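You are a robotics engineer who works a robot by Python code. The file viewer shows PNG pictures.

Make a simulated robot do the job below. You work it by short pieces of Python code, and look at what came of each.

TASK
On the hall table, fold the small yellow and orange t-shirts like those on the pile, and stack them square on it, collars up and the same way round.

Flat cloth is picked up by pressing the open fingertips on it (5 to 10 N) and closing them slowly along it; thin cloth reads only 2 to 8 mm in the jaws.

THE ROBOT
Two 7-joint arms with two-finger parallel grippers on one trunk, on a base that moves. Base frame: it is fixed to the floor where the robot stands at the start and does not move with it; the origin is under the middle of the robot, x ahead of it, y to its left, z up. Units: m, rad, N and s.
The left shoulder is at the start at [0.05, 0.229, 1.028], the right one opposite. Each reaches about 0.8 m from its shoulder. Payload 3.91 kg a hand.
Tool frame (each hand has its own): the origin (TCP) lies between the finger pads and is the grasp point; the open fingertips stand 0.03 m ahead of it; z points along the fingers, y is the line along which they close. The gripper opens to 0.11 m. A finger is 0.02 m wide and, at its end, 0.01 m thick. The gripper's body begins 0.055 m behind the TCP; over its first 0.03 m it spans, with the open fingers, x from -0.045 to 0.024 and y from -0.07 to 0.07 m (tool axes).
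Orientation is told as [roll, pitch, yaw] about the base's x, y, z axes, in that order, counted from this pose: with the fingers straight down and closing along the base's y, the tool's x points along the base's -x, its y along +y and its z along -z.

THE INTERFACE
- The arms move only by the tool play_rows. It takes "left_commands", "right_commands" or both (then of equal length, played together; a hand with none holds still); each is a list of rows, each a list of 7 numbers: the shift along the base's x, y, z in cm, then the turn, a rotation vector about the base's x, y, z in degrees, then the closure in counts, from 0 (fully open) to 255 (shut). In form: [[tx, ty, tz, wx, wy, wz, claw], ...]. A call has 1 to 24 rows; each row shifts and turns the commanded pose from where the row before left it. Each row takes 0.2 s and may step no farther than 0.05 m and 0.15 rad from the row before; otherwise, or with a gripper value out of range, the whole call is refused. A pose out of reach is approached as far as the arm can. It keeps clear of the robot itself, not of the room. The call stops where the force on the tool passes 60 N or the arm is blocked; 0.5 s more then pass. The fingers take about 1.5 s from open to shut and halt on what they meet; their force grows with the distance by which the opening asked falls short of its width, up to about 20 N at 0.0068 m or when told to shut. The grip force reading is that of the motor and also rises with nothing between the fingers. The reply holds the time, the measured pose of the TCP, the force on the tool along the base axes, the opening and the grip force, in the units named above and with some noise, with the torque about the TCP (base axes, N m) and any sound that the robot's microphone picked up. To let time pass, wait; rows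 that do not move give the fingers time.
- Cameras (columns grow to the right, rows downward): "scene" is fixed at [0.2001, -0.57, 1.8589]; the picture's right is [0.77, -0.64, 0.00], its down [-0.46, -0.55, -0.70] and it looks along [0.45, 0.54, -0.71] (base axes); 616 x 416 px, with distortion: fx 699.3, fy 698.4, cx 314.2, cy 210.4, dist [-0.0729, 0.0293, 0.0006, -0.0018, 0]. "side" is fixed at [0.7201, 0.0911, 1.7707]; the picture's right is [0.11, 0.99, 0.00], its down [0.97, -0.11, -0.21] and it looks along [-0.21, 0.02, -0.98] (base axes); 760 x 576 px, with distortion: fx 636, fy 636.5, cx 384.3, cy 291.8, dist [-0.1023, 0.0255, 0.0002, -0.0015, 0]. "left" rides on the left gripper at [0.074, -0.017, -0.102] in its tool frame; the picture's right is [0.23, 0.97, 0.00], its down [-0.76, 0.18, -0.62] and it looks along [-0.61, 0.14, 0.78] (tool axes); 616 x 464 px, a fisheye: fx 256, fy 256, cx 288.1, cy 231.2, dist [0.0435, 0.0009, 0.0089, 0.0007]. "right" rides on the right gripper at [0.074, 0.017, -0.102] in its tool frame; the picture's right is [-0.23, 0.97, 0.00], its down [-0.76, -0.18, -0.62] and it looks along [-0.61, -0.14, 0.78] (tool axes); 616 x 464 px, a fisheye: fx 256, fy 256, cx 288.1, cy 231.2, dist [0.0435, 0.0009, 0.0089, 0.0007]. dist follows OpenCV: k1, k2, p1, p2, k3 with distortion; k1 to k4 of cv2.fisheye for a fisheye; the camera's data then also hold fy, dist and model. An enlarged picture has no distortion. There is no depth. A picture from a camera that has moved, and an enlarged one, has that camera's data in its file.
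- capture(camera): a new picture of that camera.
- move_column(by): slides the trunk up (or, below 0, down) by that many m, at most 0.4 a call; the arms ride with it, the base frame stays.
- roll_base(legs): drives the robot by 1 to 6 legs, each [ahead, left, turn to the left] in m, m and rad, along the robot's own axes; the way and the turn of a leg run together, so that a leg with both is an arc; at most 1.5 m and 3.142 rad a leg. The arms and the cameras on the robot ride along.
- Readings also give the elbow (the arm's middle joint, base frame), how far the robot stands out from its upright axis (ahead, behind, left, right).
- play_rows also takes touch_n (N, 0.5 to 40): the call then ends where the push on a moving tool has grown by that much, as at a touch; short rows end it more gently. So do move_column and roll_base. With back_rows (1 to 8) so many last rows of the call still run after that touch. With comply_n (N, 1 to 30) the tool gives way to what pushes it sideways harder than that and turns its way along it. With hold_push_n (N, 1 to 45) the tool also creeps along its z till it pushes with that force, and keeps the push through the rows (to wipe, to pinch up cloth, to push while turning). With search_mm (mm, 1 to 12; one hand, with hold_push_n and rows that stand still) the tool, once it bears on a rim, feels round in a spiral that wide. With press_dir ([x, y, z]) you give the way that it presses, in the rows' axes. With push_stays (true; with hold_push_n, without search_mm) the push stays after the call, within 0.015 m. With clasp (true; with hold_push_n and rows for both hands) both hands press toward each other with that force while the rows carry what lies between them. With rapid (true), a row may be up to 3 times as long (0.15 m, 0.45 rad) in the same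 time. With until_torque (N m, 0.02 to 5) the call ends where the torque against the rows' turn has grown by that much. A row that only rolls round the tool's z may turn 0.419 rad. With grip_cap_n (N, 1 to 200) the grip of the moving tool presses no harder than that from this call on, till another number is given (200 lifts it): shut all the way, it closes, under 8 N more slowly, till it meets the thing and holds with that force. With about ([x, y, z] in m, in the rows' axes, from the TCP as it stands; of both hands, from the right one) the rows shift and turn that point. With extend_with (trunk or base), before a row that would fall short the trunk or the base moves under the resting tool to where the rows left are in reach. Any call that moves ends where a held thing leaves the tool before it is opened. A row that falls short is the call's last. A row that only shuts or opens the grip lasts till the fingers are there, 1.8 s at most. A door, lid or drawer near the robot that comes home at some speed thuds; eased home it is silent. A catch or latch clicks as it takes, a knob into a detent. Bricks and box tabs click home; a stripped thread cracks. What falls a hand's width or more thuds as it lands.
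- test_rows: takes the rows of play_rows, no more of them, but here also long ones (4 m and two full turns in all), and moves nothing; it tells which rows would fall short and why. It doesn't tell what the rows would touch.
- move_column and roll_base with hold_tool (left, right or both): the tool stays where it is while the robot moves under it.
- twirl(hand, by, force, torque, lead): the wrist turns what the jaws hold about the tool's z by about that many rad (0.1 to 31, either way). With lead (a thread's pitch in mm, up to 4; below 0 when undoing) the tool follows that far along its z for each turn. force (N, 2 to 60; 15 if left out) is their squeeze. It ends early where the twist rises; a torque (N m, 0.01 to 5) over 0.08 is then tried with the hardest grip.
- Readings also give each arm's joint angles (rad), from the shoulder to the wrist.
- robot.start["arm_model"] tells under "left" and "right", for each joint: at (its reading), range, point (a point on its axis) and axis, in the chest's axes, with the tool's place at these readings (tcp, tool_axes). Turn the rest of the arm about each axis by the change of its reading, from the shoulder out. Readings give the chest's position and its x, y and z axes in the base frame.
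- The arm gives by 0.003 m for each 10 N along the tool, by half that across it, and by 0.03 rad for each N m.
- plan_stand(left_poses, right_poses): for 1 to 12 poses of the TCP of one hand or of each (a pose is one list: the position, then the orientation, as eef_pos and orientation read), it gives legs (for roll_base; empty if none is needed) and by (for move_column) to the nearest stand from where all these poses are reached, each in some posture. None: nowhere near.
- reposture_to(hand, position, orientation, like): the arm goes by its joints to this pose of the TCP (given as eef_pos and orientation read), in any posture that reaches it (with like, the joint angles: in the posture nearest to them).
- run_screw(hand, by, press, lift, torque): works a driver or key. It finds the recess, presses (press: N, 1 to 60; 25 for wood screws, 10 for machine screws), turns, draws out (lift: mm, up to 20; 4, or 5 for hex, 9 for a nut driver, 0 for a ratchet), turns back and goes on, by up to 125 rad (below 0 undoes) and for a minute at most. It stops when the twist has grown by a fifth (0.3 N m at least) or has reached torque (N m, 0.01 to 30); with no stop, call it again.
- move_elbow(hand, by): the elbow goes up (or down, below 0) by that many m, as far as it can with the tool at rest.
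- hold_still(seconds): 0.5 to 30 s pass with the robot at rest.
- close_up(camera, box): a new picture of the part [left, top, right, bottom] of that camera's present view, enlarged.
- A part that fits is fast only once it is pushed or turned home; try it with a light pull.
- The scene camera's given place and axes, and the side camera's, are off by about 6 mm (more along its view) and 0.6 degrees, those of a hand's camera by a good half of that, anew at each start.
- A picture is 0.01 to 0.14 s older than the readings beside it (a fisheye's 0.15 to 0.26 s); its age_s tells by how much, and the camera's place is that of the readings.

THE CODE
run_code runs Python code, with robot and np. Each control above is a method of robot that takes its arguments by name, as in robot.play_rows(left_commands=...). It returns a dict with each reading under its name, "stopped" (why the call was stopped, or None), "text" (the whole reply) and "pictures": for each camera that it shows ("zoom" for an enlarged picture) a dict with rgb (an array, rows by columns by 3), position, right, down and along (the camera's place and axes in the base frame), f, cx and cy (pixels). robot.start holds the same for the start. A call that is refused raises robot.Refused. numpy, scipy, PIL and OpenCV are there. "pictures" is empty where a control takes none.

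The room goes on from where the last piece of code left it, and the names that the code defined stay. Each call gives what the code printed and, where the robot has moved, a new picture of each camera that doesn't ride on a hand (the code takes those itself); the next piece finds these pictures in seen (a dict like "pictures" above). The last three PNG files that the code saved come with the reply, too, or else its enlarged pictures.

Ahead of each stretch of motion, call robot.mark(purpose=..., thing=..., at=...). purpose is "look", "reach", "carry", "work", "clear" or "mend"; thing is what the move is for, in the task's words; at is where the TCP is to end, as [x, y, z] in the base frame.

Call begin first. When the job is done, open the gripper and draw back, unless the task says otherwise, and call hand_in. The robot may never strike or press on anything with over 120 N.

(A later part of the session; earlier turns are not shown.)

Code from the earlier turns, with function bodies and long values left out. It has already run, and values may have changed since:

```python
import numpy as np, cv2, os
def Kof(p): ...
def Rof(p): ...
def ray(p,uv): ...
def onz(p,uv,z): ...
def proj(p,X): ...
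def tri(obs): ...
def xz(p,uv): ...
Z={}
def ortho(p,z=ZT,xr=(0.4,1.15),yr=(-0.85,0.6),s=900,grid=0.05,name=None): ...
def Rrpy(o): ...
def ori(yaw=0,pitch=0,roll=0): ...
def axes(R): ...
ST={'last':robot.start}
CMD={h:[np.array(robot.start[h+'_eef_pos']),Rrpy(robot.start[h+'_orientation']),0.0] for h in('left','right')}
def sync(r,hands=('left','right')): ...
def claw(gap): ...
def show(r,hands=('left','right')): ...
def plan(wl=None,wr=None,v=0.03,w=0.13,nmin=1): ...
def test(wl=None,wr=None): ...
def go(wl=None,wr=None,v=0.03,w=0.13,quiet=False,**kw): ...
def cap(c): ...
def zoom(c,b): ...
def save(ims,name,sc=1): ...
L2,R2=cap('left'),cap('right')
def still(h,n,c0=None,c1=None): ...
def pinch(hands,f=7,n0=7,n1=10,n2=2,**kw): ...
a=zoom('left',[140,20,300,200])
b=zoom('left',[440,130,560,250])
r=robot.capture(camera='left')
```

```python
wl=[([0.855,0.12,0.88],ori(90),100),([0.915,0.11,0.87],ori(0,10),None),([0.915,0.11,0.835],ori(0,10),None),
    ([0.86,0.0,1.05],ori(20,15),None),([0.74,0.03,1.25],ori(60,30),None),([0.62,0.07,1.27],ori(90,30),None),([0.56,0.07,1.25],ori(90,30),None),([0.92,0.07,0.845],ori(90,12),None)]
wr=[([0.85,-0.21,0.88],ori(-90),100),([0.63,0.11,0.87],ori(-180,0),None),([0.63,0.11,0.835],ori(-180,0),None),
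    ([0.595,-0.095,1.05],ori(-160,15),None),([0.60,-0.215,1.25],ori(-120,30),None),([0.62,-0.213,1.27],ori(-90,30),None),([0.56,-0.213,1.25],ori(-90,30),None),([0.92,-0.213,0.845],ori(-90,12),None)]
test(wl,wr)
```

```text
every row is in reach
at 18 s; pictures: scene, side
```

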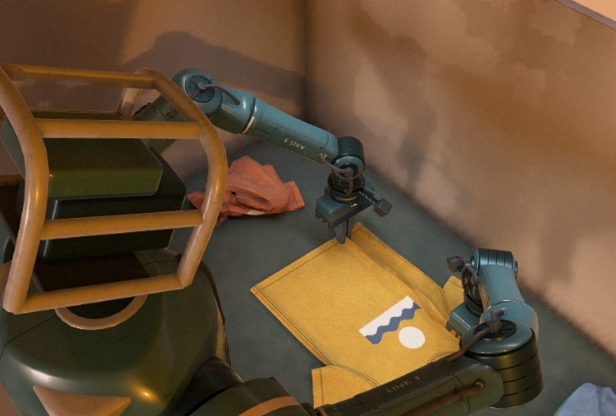

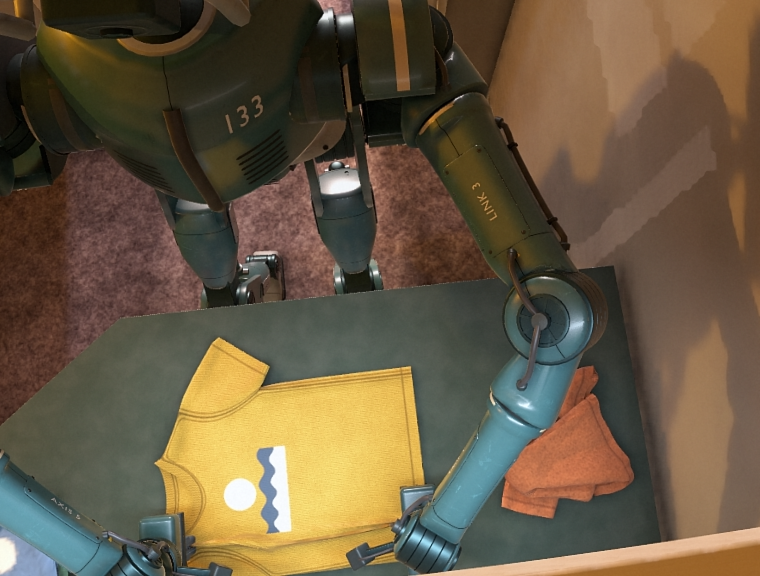

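```python
robot.mark(purpose='mend',thing='yellow t-shirt',at=[0.855,0.122,0.87])
r=robot.play_rows(left_commands=still('left',6,255,claw(.05)),right_commands=still('right',6,255,claw(.05)))
sync(r);CMD['left'][2]=CMD['right'][2]=claw(.05);show(r)
robot.mark(purpose='reach',thing='yellow t-shirt',at=[0.915,0.11,0.835])
r=go([([0.857,0.121,0.865],None,None),([0.912,0.11,0.868],ori(0,10),claw(.036))],
     [([0.84,-0.205,0.875],None,None),([0.632,0.11,0.868],ori(-180,0),claw(.036))],v=0.035,w=0.14)
L2,R2=cap('left'),cap('right');save([L2,R2],'a.png')
save([ortho(L2,z=0.807,xr=(0.8,1.0),yr=(0.0,0.2),s=2500),ortho(R2,z=0.804,xr=(0.55,0.75),yr=(0.0,0.2),s=2500)],'b.png')
```

```text
t 30.9 stopped None base [0.2938, -0.0749, -0.002] chest z 1.1681
  left [0.8548, 0.1212, 0.8373] [-0.6, -0.1, 89.8] F [0.1, -0.3, 1.1] gap 0.0496 g 0.0 elb [0.6329, 0.265, 1.1719] q [1.63, 0.41, -2.2, 1.16, -1.26, 1.04, -0.92]
  right [0.8518, -0.2156, 0.8312] [0.0, -0.1, -90.2] F [0.4, 0.1, 1.5] gap 0.0496 g 0.0 elb [0.6421, -0.375, 1.165] q [1.6, 0.3, -2.18, 1.12, -1.25, 1.05, -0.84]
   ["left joints allow a turn about the tool's z of: [2.094, -4.014]", "right joints allow a turn about the tool's z of: [3.84, -2.094]"]
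t 34.4 stopped None base [0.2938, -0.0749, -0.002] chest z 1.1682
  left [0.9111, 0.1115, 0.8629] [0.5, -10.1, -0.1] F [0.1, -0.4, 0.0] gap 0.0355 g 0.0 elb [0.638, 0.2489, 1.1658] q [1.6, 0.36, -2.09, 1.02, -1.39, 1.02, -2.49]
  right [0.6317, 0.1088, 0.864] [0.1, -0.1, -180.0] F [-0.2, -0.1, 0.0] gap 0.0369 g 0.1 elb [0.6237, -0.1729, 1.158] q [1.56, -0.36, -1.95, 1.27, -1.46, 1.21, 1.61]
   ["left joints allow a turn about the tool's z of: [0.524, -5.585]", "right joints allow a turn about the tool's z of: [1.396, -4.538]"]
at 34 s; pictures: scene, side, a.png, b.png
```

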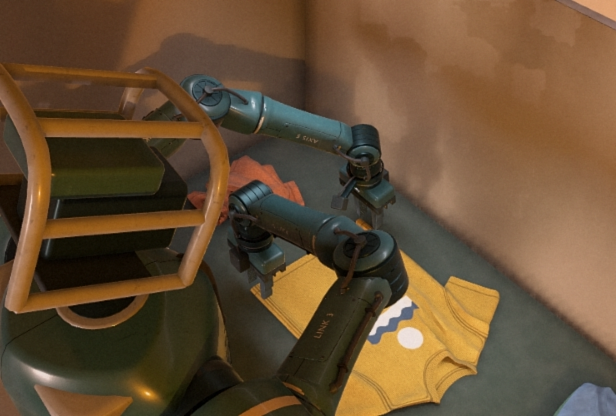

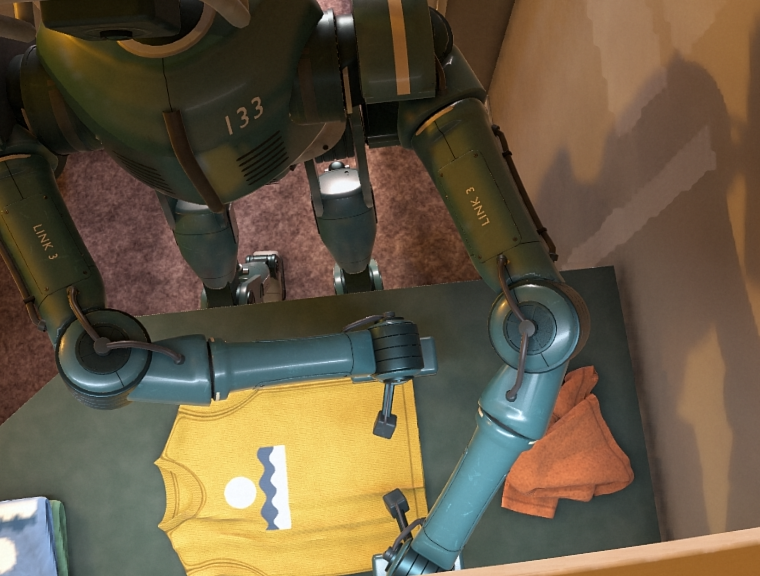

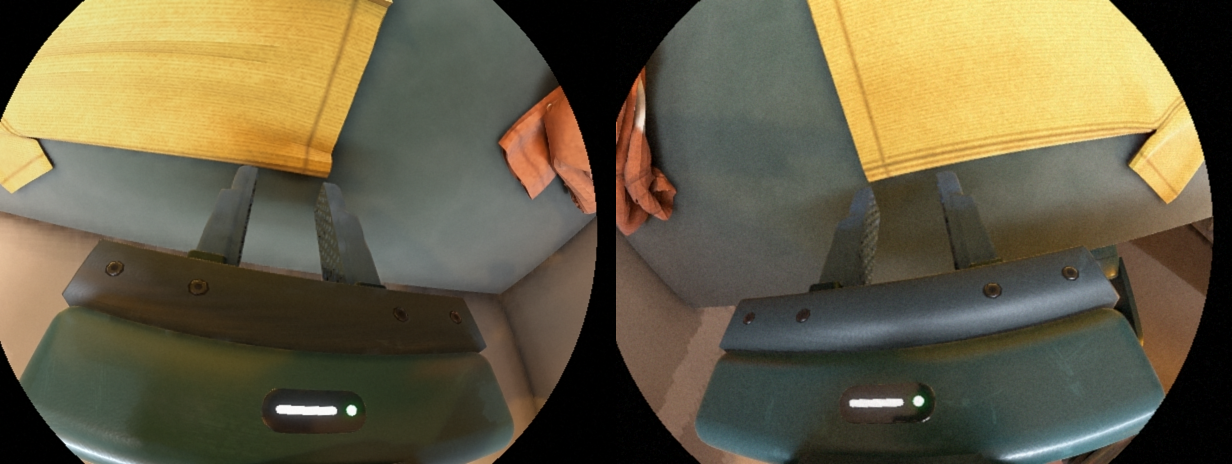

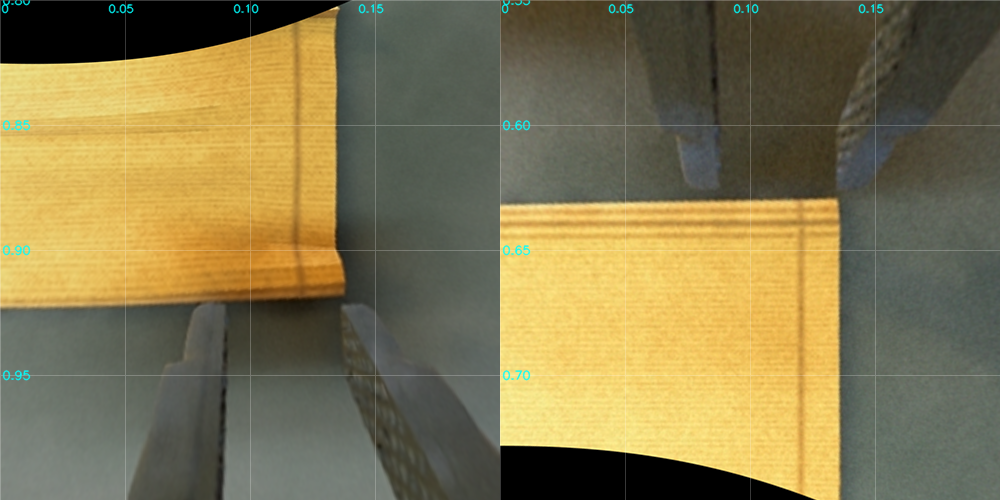

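```python
sync(r)
r=go([([0.903,0.110,0.843],ori(0,10),None)],[([0.638,0.110,0.838],ori(-180),None)],v=0.015,quiet=True)
r=pinch(['left','right'],n0=4,n1=7,n2=3)
a=zoom('left',[200,90,380,270]);b=zoom('right',[200,90,380,270]);save([a,b],'a.png')
```

```text
t 44.3 stopped None base [0.2938, -0.0749, -0.002] chest z 1.1678
  left [0.9054, 0.1096, 0.8383] [-0.3, -10.1, 0.0] F [0.4, -0.2, 6.3] gap 0.0061 g 4.0 elb [0.6379, 0.2499, 1.1518] q [1.55, 0.36, -2.09, 1.02, -1.41, 0.97, -2.48]
  right [0.6374, 0.1106, 0.8312] [-0.1, 0.5, 180.0] F [-0.2, -0.9, 6.9] gap 0.0024 g 19.6 elb [0.6197, -0.17, 1.126] q [1.45, -0.37, -1.96, 1.19, -1.56, 1.21, 1.58]
   ["left joints allow a turn about the tool's z of: [0.524, -5.585]", "right joints allow a turn about the tool's z of: [1.396, -4.538]"]
at 44 s; pictures: scene, side, a.png
```

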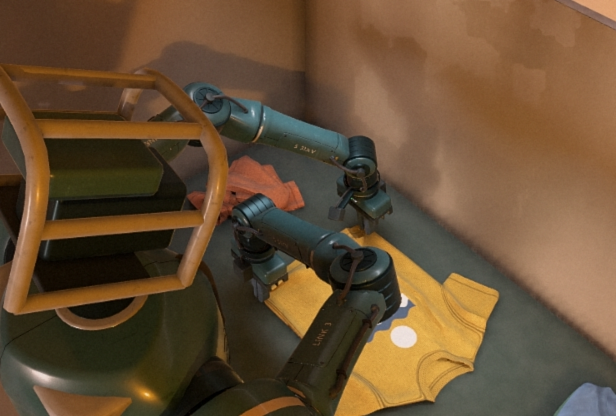

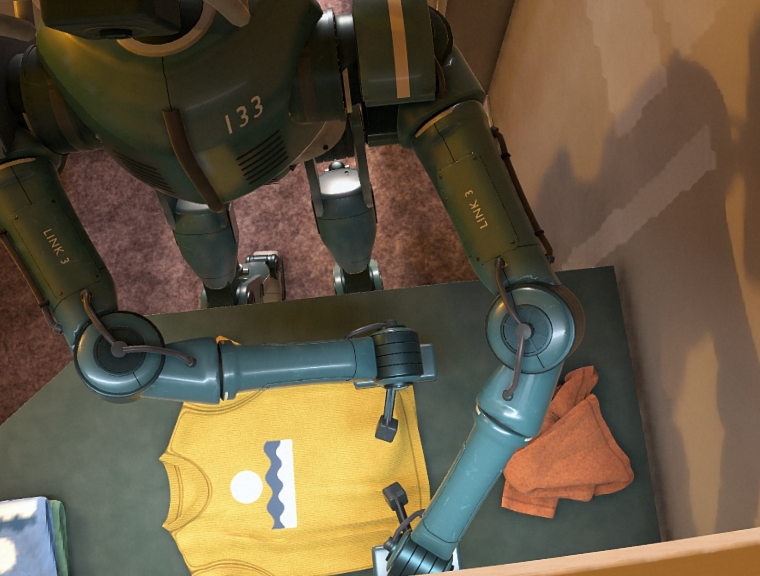

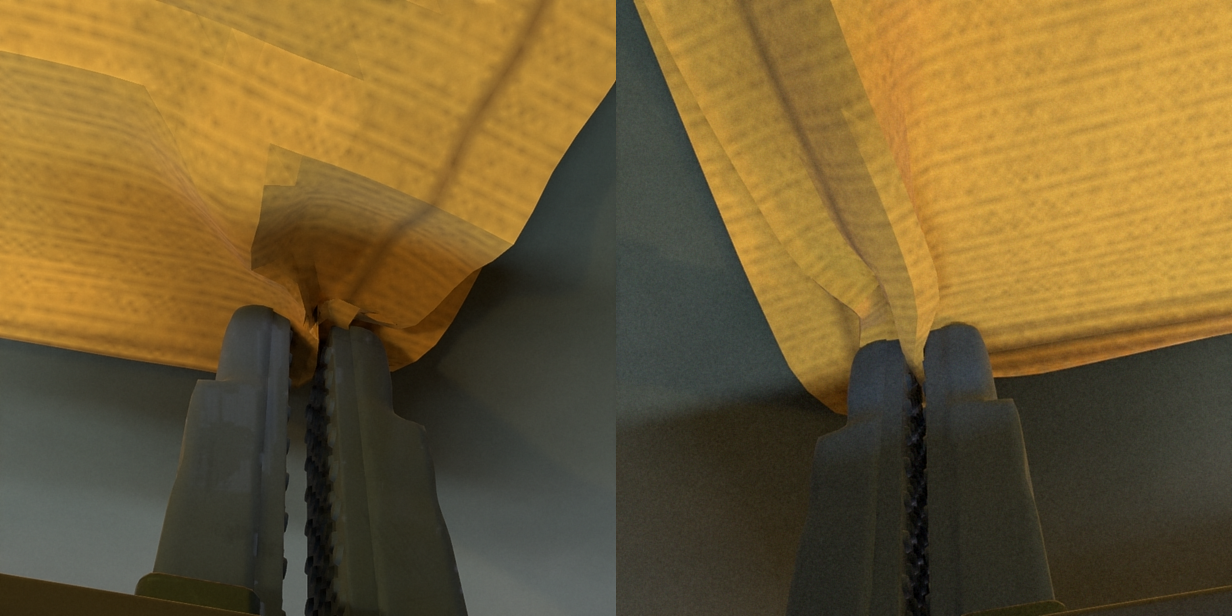

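```python
def pair(M,z,phi,sep):
    d=np.array([np.cos(np.radians(phi)),np.sin(np.radians(phi))])*sep/2
    return [M[0]+d[0],M[1]+d[1],z],[M[0]-d[0],M[1]-d[1],z]
robot.mark(purpose='work',thing='yellow t-shirt',at=[0.60,0.068,1.26])
l,rr=pair((0.771,0.075),0.92,0,0.270)
r=go([(l,ori(0,10),255)],[(rr,ori(-180,0),255)],v=0.02)
if r['left_finger_gap']>0.001 and r['right_finger_gap']>0.001:
    wl=[];wr=[]
    for M,z,phi,pit,sep in [((0.76,-0.01),1.08,15,15,0.274),((0.71,-0.07),1.23,55,25,0.277),((0.61,-0.07),1.27,90,30,0.277)]:
        l,rr=pair(M,z,phi,sep);wl.append((l,ori(phi,pit),255));wr.append((rr,ori(phi-180,pit),255))
    r=go(wl,wr,v=0.025)
save([cap('left'),cap('right')],'a.png')
```

```text
t 45.9 stopped None base [0.293, -0.0743, -0.002] chest z 1.1677
  left [0.9054, 0.0756, 0.9156] [0.0, -9.6, 0.4] F [0.0, -0.1, 0.3] gap 0.0022 g 19.8 elb [0.64, 0.2411, 1.194] q [1.69, 0.33, -2.05, 1.09, -1.38, 1.12, -2.4]
  right [0.6366, 0.0742, 0.9173] [0.0, -0.2, -179.6] F [0.0, 0.1, -0.5] gap 0.0024 g 20.3 elb [0.639, -0.2168, 1.1823] q [1.64, -0.21, -1.83, 1.46, -1.47, 1.31, 1.64]
   ["left joints allow a turn about the tool's z of: [0.524, -5.411]", "right joints allow a turn about the tool's z of: [1.396, -4.538]"]
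t 52.4 stopped None base [0.293, -0.0743, -0.002] chest z 1.1685
  left [0.61, 0.069, 1.2658] [-29.8, 0.3, 90.1] F [-0.1, -0.8, -0.6] gap 0.002 g 19.7 elb [0.455, 0.3589, 1.3761] q [2.65, 0.77, -1.68, 2.15, -1.08, 1.59, -0.21]
  right [0.6102, -0.2086, 1.267] [29.9, -0.3, -90.0] F [0.2, 0.1, -0.2] gap 0.0024 g 20.1 elb [0.509, -0.4951, 1.3419] q [2.35, 0.74, -1.34, 2.13, -1.18, 1.8, -0.11]
   ["left joints allow a turn about the tool's z of: [2.967, -3.316]", "right joints allow a turn about the tool's z of: [3.316, -2.967]"]
at 53 s; pictures: scene, side, a.png
```

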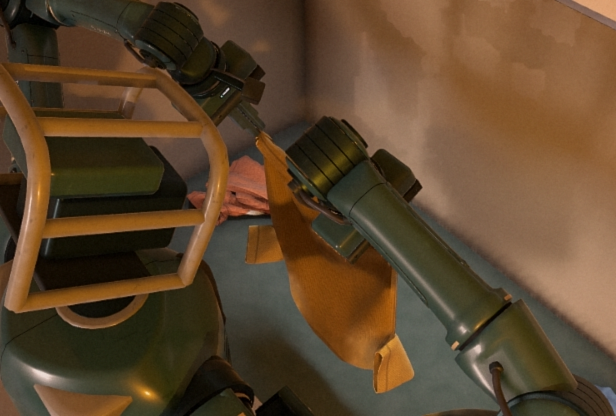

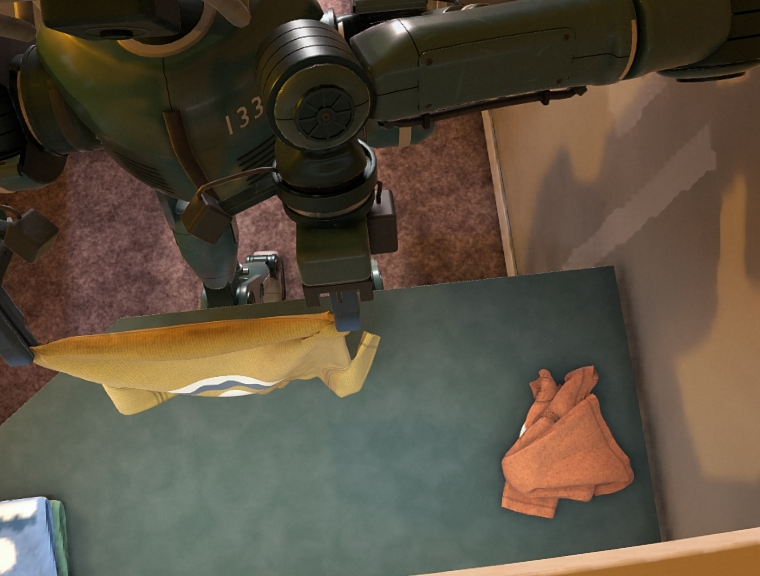

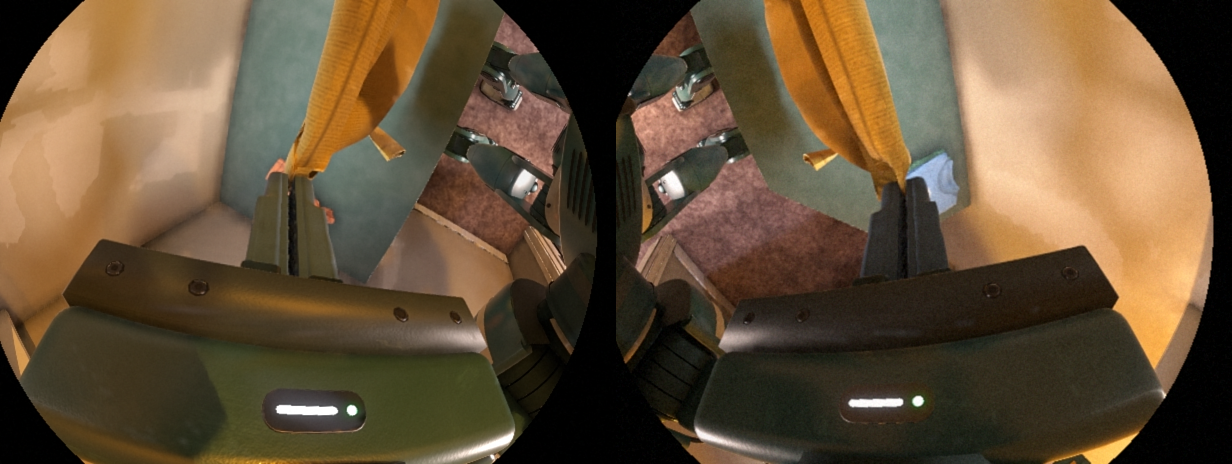

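```python
def tip(F,R): return np.array(F,float)-0.03*axes(R)[:,2]
def wp(F,R,c=None): return (tip(F,R),R,c)
wl=[];wr=[]
for x,z,pit in [(0.565,1.215,30),(0.55,1.18,30),(0.585,1.135,28),(0.75,0.97,15),(0.905,0.818,6)]:
    wl.append(wp([x,0.069,z+0.005],ori(90,pit),255));wr.append(wp([x,-0.209,z],ori(-90,pit),255))
test(wl,wr)
```

```text
every row is in reach
at 55 s; pictures: scene, side
```

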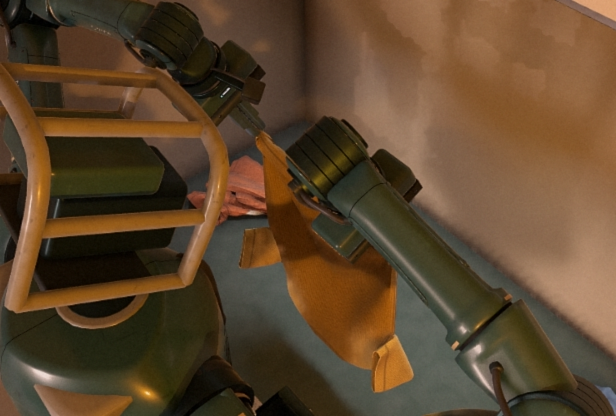

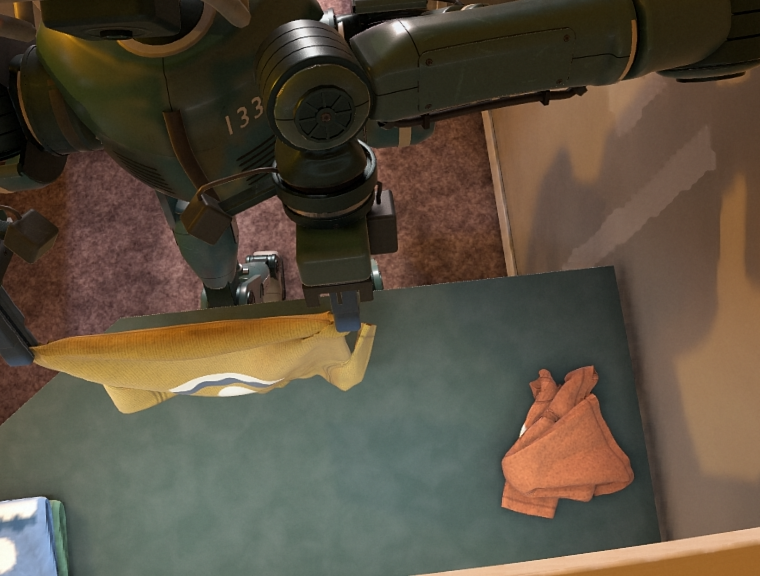

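```python
robot.mark(purpose='work',thing='yellow t-shirt',at=[0.90,0.069,0.85])
r=go(wl,wr,v=0.025)
L2,R2=cap('left'),cap('right');save([L2,R2],'a.png')
ortho(cap('side'),z=0.805,xr=(0.45,1.0),yr=(-0.45,0.3),s=1300,name='b.png');
```

```text
t 61.4 stopped None base [0.2929, -0.0743, -0.002] chest z 1.1715
  left [0.9011, 0.0695, 0.848] [-5.9, 0.3, 89.9] F [-1.0, -0.2, 0.4] gap 0.002 g 19.7 elb [0.645, 0.2211, 1.1449] q [1.51, 0.26, -2.0, 0.93, -1.41, 1.1, -0.91]
  right [0.9016, -0.2085, 0.845] [6.0, -0.2, -89.8] F [-0.3, 0.1, -0.1] gap 0.0024 g 19.9 elb [0.6399, -0.3641, 1.1212] q [1.42, 0.27, -1.79, 0.9, -1.6, 1.19, -0.91]
   ["left joints allow a turn about the tool's z of: [2.094, -4.014]", "right joints allow a turn about the tool's z of: [3.84, -2.094]"]
at 62 s; pictures: scene, side, a.png, b.png
```

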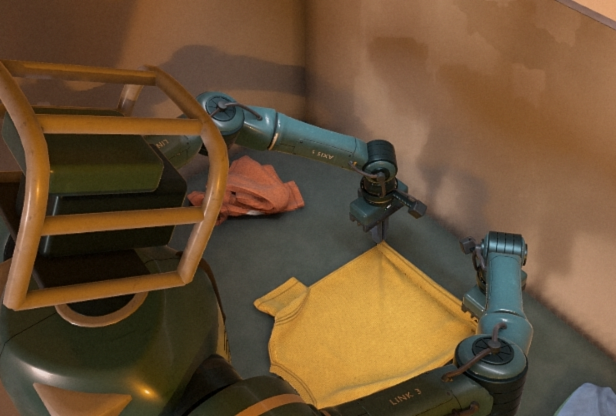

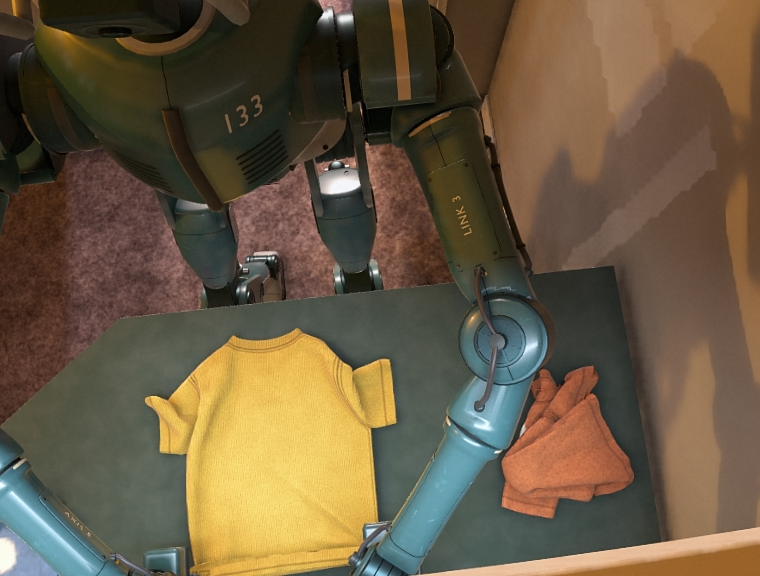

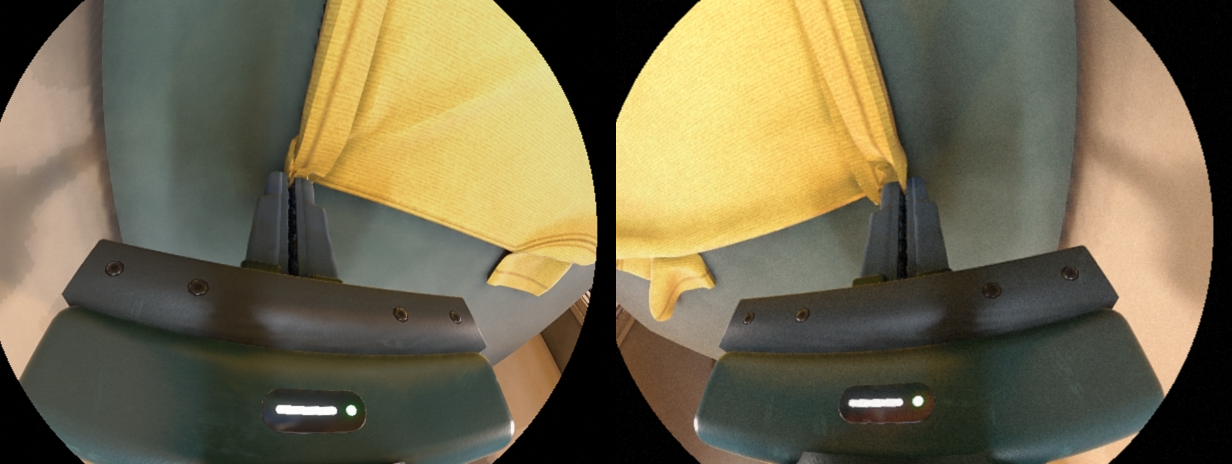

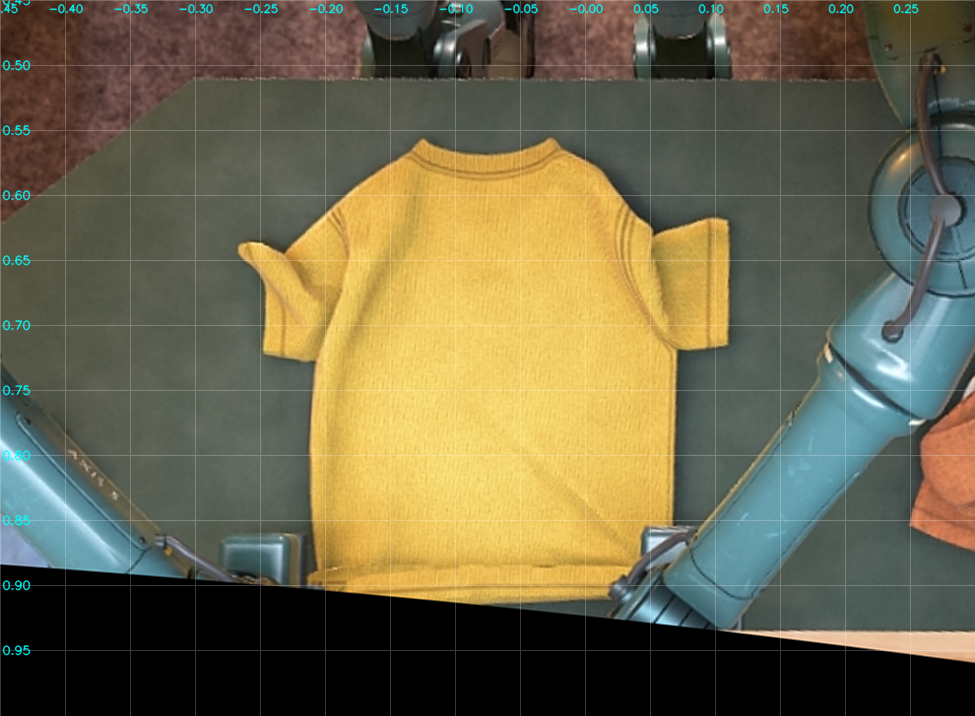

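```python
a=zoom('side',[135,315,275,465]);b=zoom('side',[270,315,410,465]);save([a,b],'a.png',0.9)
a=zoom('scene',[240,260,350,350]);b=zoom('left',[470,200,600,310]);save([a,b],'b.png')
a=zoom('right',[0,220,120,330]);b=zoom('left',[240,90,380,230]);save([a,b],'c.png')
```

```text
at 62 s; pictures: a.png, b.png, c.png
```

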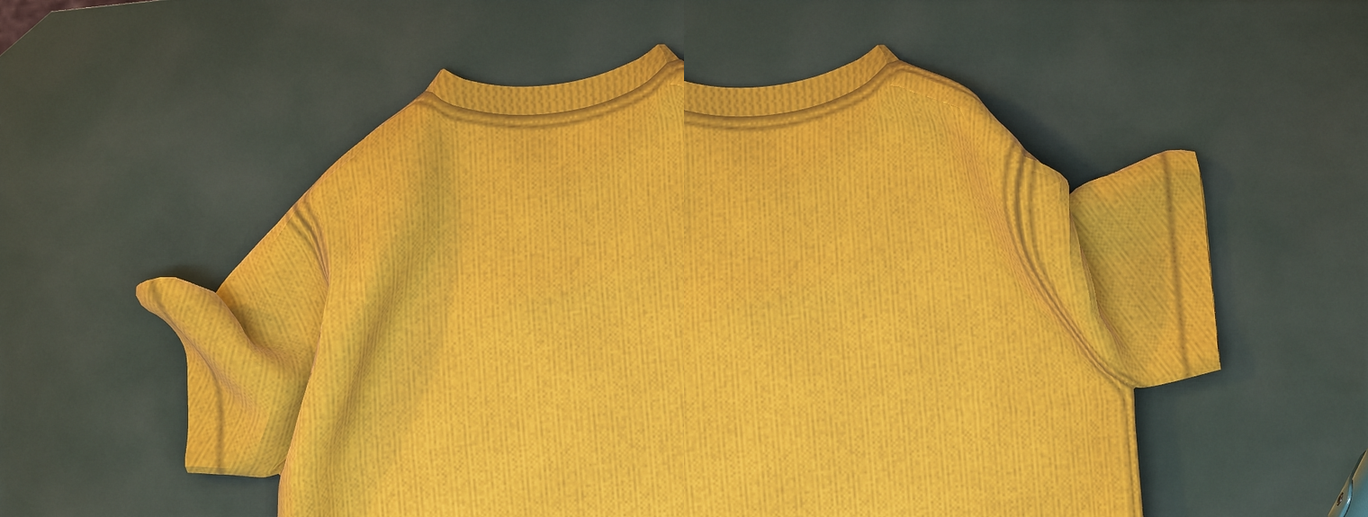

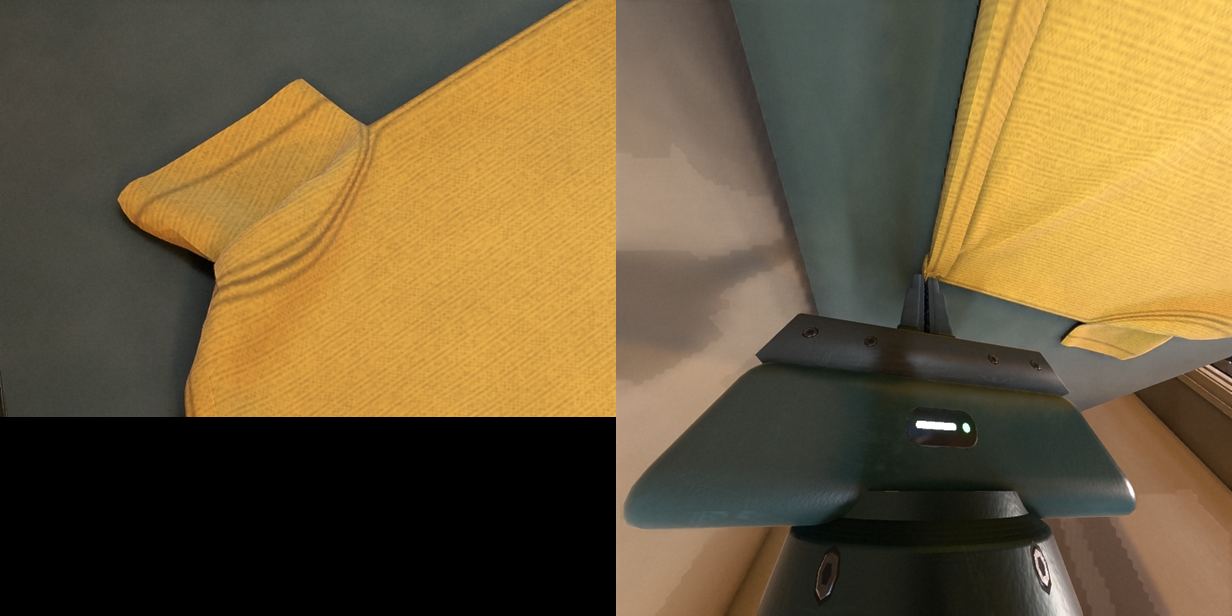

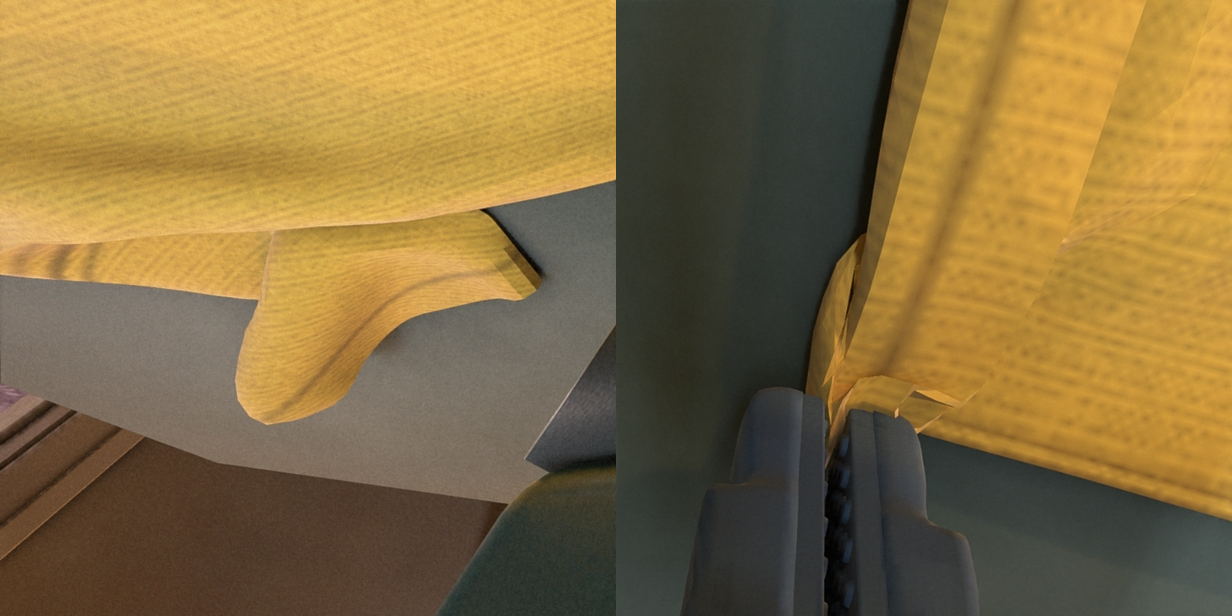

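```python
sync(ST['last'])
robot.mark(purpose='clear',thing='yellow t-shirt',at=[0.91,0.069,0.88])
wl=[(*wp([0.912,0.071,0.816],ori(90,6),255),2),(*wp([0.912,0.071,0.816],ori(90,6),claw(.03)),3),(*wp([0.918,0.071,0.85],ori(90,8),claw(.036)),2)]
wr=[(*wp([0.912,-0.211,0.812],ori(-90,6),255),2),(*wp([0.912,-0.211,0.812],ori(-90,6),claw(.03)),3),(*wp([0.918,-0.211,0.85],ori(-90,8),claw(.036)),2)]
r=go(wl,wr,quiet=True)
robot.mark(purpose='reach',thing='yellow t-shirt',at=[0.628,0.085,0.835])
r=go([wp([0.925,0.06,0.85],ori(0,15))],[wp([0.628,0.08,0.85],ori(-180,0))],v=0.035,w=0.14)
L2,R2=cap('left'),cap('right');save([L2,R2],'a.png')
save([ortho(L2,z=0.809,xr=(0.8,1.0),yr=(-0.08,0.15),s=2500),ortho(R2,z=0.806,xr=(0.55,0.78),yr=(-0.08,0.17),s=2500)],'b.png')
```

```text
t 67.4 stopped None base [0.2929, -0.0743, -0.002] chest z 1.1663
  left [0.918, 0.06, 0.8786] [0.0, -14.9, 0.1] F [-0.2, -0.6, 0.1] gap 0.036 g 0.1 elb [0.6428, 0.231, 1.1641] q [1.59, 0.3, -2.0, 1.06, -1.54, 1.02, -2.33]
  right [0.6276, 0.0782, 0.8795] [0.1, -0.2, -180.0] F [-0.2, -0.2, -0.2] gap 0.0364 g 0.0 elb [0.6372, -0.216, 1.127] q [1.45, -0.21, -1.77, 1.44, -1.66, 1.39, 1.67]
   ["left joints allow a turn about the tool's z of: [0.524, -5.411]", "right joints allow a turn about the tool's z of: [1.396, -4.538]"]
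at 67 s; pictures: scene, side, a.png, b.png
```

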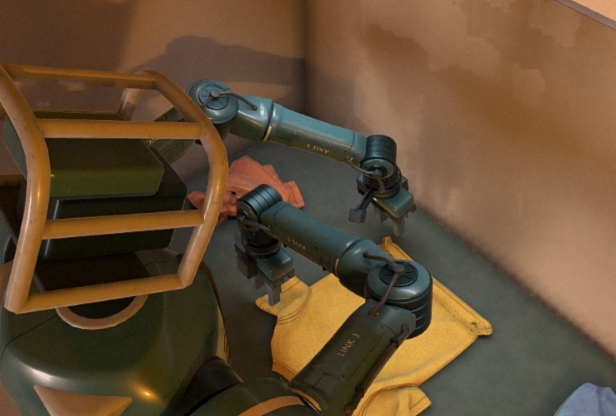

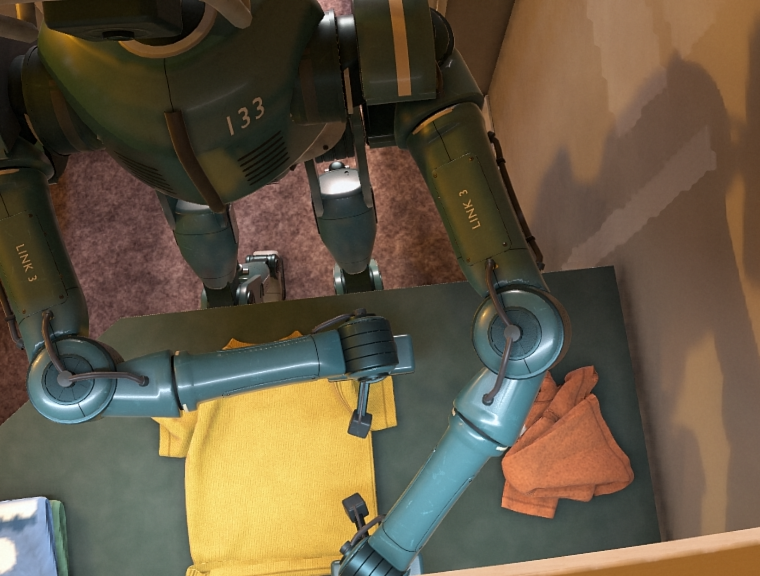

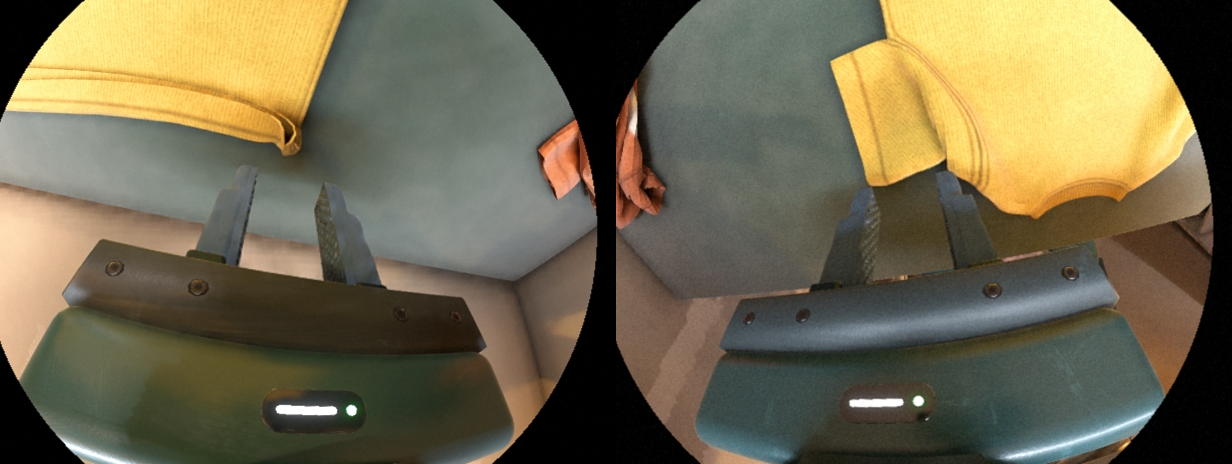

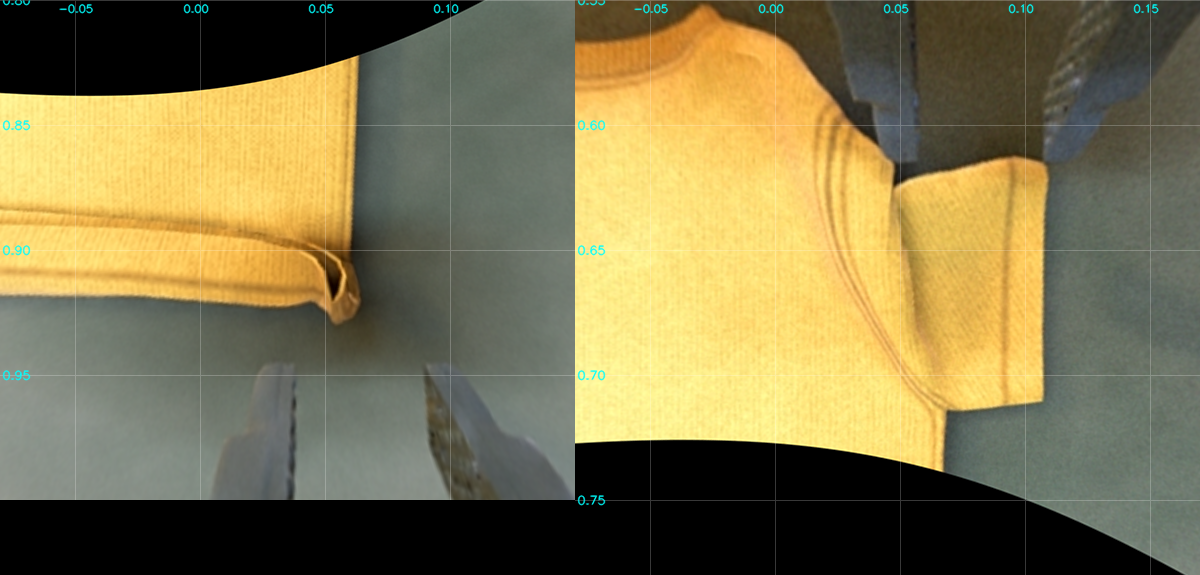

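```python
a=zoom('scene',[365,225,425,270]);b=zoom('left',[250,95,330,175]);c=zoom('scene',[450,300,510,345]);save([a,b],'a.png');save([c],'b.png')
Z['a'],Z['b'],Z['c']=a,b,c
```

```text
at 67 s; pictures: a.png, b.png
```

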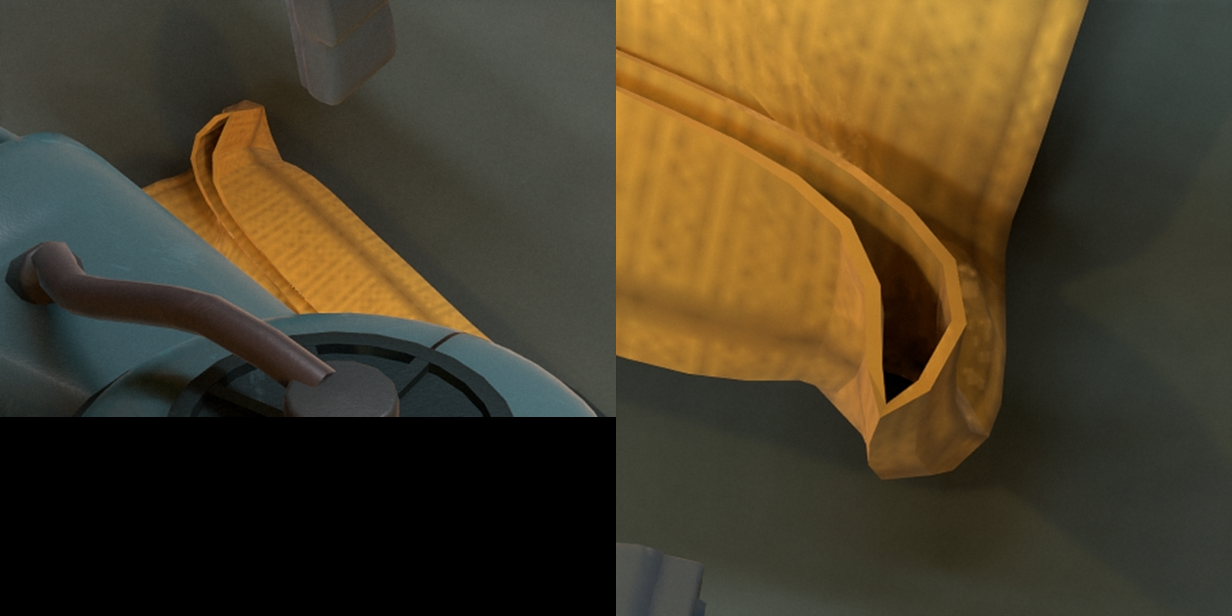

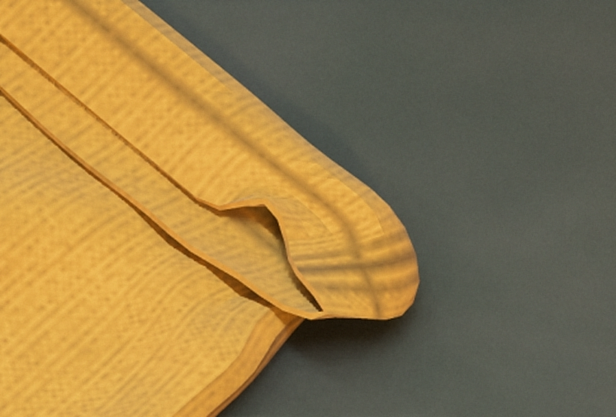

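```python
print(tri([(Z['a'],(229,114)),(Z['b'],(270,404))]))
print(tri([(Z['a'],(213,170)),(Z['b'],(236,222))]))
print(tri([(Z['a'],(247,100)),(Z['b'],(335,468))]))
print(tri([(Z['a'],(282,161)),(Z['b'],(195,382))]))
s=zoom('side',[340,335,410,440]);c=zoom('scene',[245,265,325,330]);save([s,c,zoom('right',[205,30,345,200])],'a.png',0.7)
print(onz(Z['c'],[(412,290),(318,316),(270,207)],0.815).round(3))
```

```text
(array([0.89953775, 0.05090115, 0.83879674]), [0.001, 0.001])
(array([0.89008427, 0.04558762, 0.8315008 ]), [0.0005, 0.0005])
(array([0.91357711, 0.05902974, 0.82606322]), [0.0006, 0.0006])
(array([0.91178423, 0.0451801 , 0.81994142]), [0.001, 0.001])
[[ 0.902 -0.221  0.815]
 [ 0.883 -0.213  0.815]
 [ 0.896 -0.19   0.815]]
at 67 s; pictures: a.png
```

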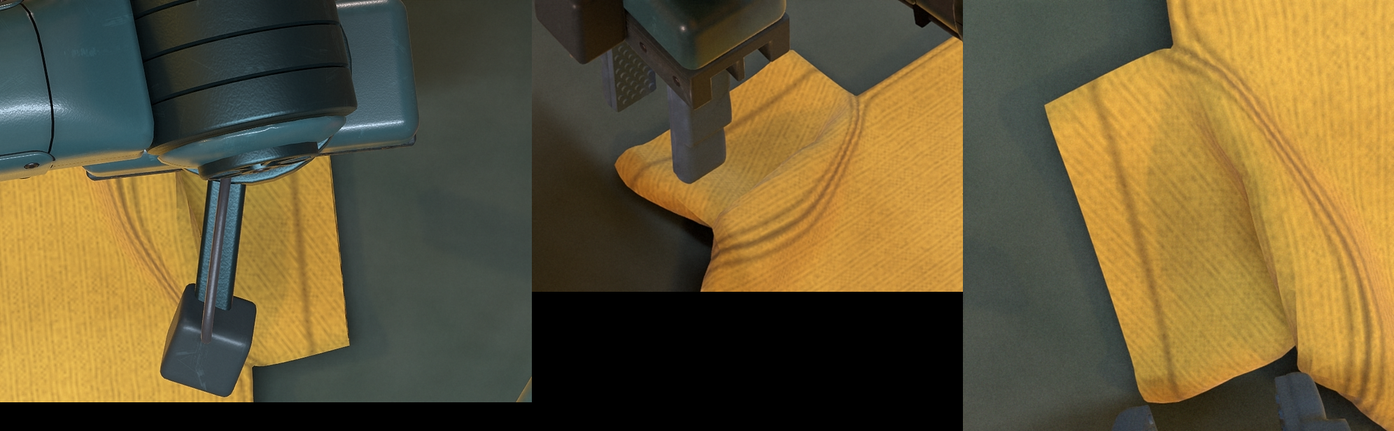

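```python
sync(ST['last'])
tl=[wp([0.903,0.053,0.821],ori(0,15)),wp([0.935,0.072,0.825],ori(0,20)),wp([0.935,0.011,0.862],ori(0,20)),wp([0.935,-0.045,0.815],ori(0,22,15))]
tr=[wp([0.629,0.086,0.81],ori(-180)),wp([0.648,0.123,0.82],ori(-205)),wp([0.648,0.007,0.905],ori(-180,0,15)),wp([0.648,-0.103,0.812],ori(-155,0,30))]
test(tl,tr)
robot.mark(purpose='reach',thing='yellow t-shirt',at=[0.629,0.086,0.832])
r=go([wp([0.903,0.053,0.845],ori(0,15)),wp([0.903,0.053,0.821],ori(0,15)),(None,None,255,4)],
     [wp([0.629,0.086,0.835],ori(-180),claw(.032)),wp([0.629,0.086,0.82],ori(-180)),wp([0.629,0.086,0.807],ori(-180))],v=0.02)
r=pinch(['right'],n0=4,n1=6,n2=3);show(r,['left'])
a=zoom('left',[200,90,380,270]);b=zoom('right',[200,90,380,270]);save([a,b],'a.png',0.8)
```

```text
every row is in reach
t 69.7 stopped None base [0.2929, -0.0743, -0.002] chest z 1.1664
  left [0.8946, 0.0527, 0.8504] [0.2, -15.1, 0.4] F [0.1, -0.3, -0.1] gap 0.0027 g 7.5 elb [0.642, 0.2372, 1.156] q [1.57, 0.32, -2.04, 1.16, -1.61, 0.97, -2.21]
  right [0.6293, 0.0863, 0.8373] [-0.3, 0.0, 180.0] F [0.0, 0.0, 0.5] gap 0.0313 g 0.0 elb [0.6297, -0.205, 1.1041] q [1.38, -0.25, -1.84, 1.35, -1.71, 1.32, 1.64]
   ["left joints allow a turn about the tool's z of: [0.698, -5.236]", "right joints allow a turn about the tool's z of: [1.396, -4.538]"]
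t 78.3 stopped None base [0.293, -0.0743, -0.002] chest z 1.1664
  right [0.6296, 0.0864, 0.8314] [0.1, 0.2, 179.9] F [-0.5, -1.5, 7.5] gap 0.0051 g 3.3 elb [0.6279, -0.2029, 1.101] q [1.36, -0.26, -1.85, 1.33, -1.72, 1.31, 1.64]
   ["right joints allow a turn about the tool's z of: [1.396, -4.538]"]
t 78.3 stopped None base [0.293, -0.0743, -0.002] chest z 1.1664
  left [0.8944, 0.0526, 0.8506] [0.3, -15.1, 0.4] F [-0.1, -0.3, -0.2] gap 0.0027 g 7.5 elb [0.642, 0.2372, 1.156] q [1.57, 0.32, -2.04, 1.16, -1.61, 0.97, -2.21]
   ["right joints allow a turn about the tool's z of: [1.396, -4.538]"]
at 78 s; pictures: scene, side, a.png
```

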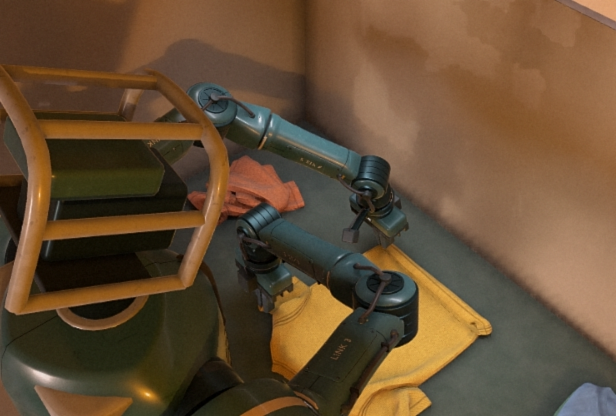

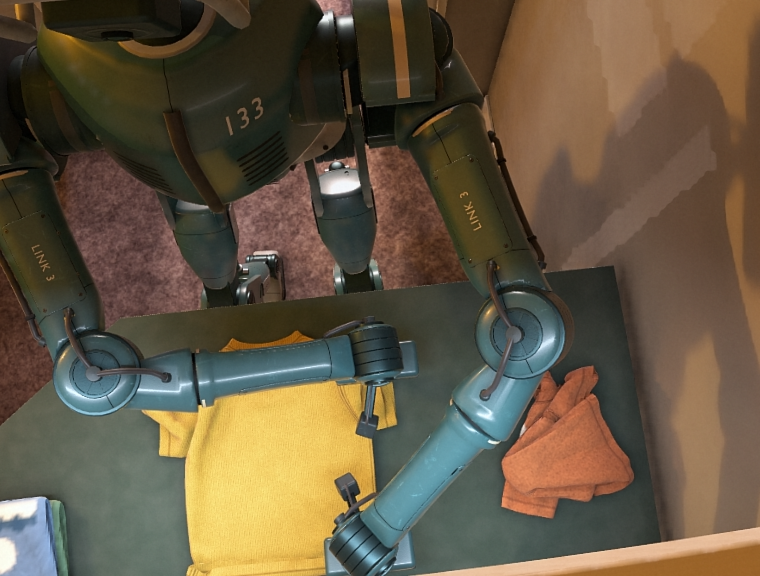

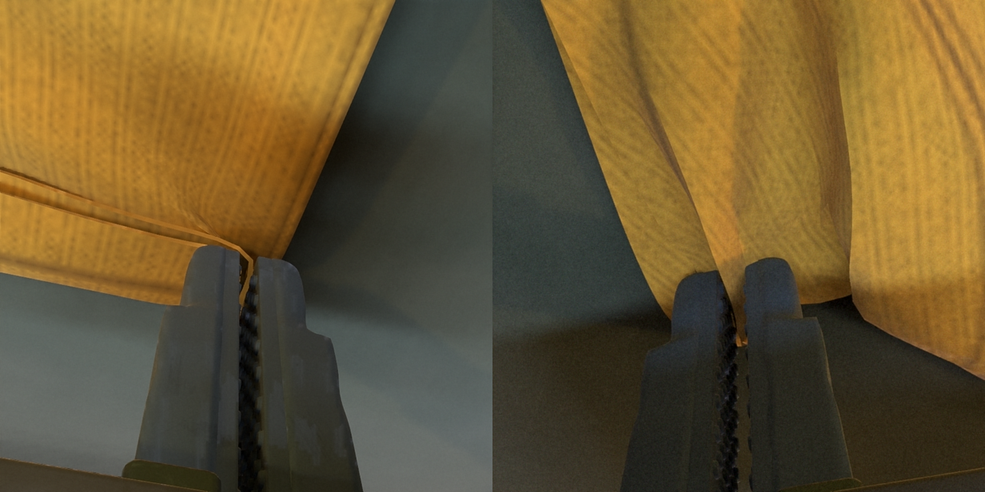

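```python
CMD['right'][0][2]-=0.002
robot.mark(purpose='work',thing='yellow t-shirt',at=[0.648,0.123,0.85])
r=go([(None,None,255,3),wp([0.915,0.06,0.832],ori(0,17),255),wp([0.938,0.073,0.822],ori(0,20),255)],
     [(None,None,255,3),wp([0.633,0.098,0.818],ori(-188),255),wp([0.648,0.124,0.82],ori(-205),255)],v=0.01)
sync(r)
L2,R2=cap('left'),cap('right');save([L2,R2],'a.png')
save([ortho(L2,z=0.809,xr=(0.78,1.0),yr=(-0.1,0.15),s=2200),ortho(R2,z=0.806,xr=(0.53,0.78),yr=(-0.14,0.19),s=2200)],'b.png')
```

```text
t 80.7 stopped None base [0.2929, -0.0743, -0.002] chest z 1.1664
  left [0.9281, 0.0723, 0.8505] [0.1, -20.1, 0.3] F [-0.5, -0.5, 0.0] gap 0.0027 g 7.6 elb [0.6419, 0.237, 1.1489] q [1.54, 0.32, -2.03, 1.07, -1.65, 0.9, -2.27]
  right [0.6478, 0.1234, 0.8494] [-0.1, 0.1, 154.8] F [0.0, -0.4, 0.0] gap 0.0024 g 19.6 elb [0.6151, -0.169, 1.1039] q [1.36, -0.38, -1.79, 1.12, -1.69, 1.36, 1.97]
   ["left joints allow a turn about the tool's z of: [0.698, -5.236]", "right joints allow a turn about the tool's z of: [1.047, -4.887]"]
at 81 s; pictures: scene, side, a.png, b.png
```

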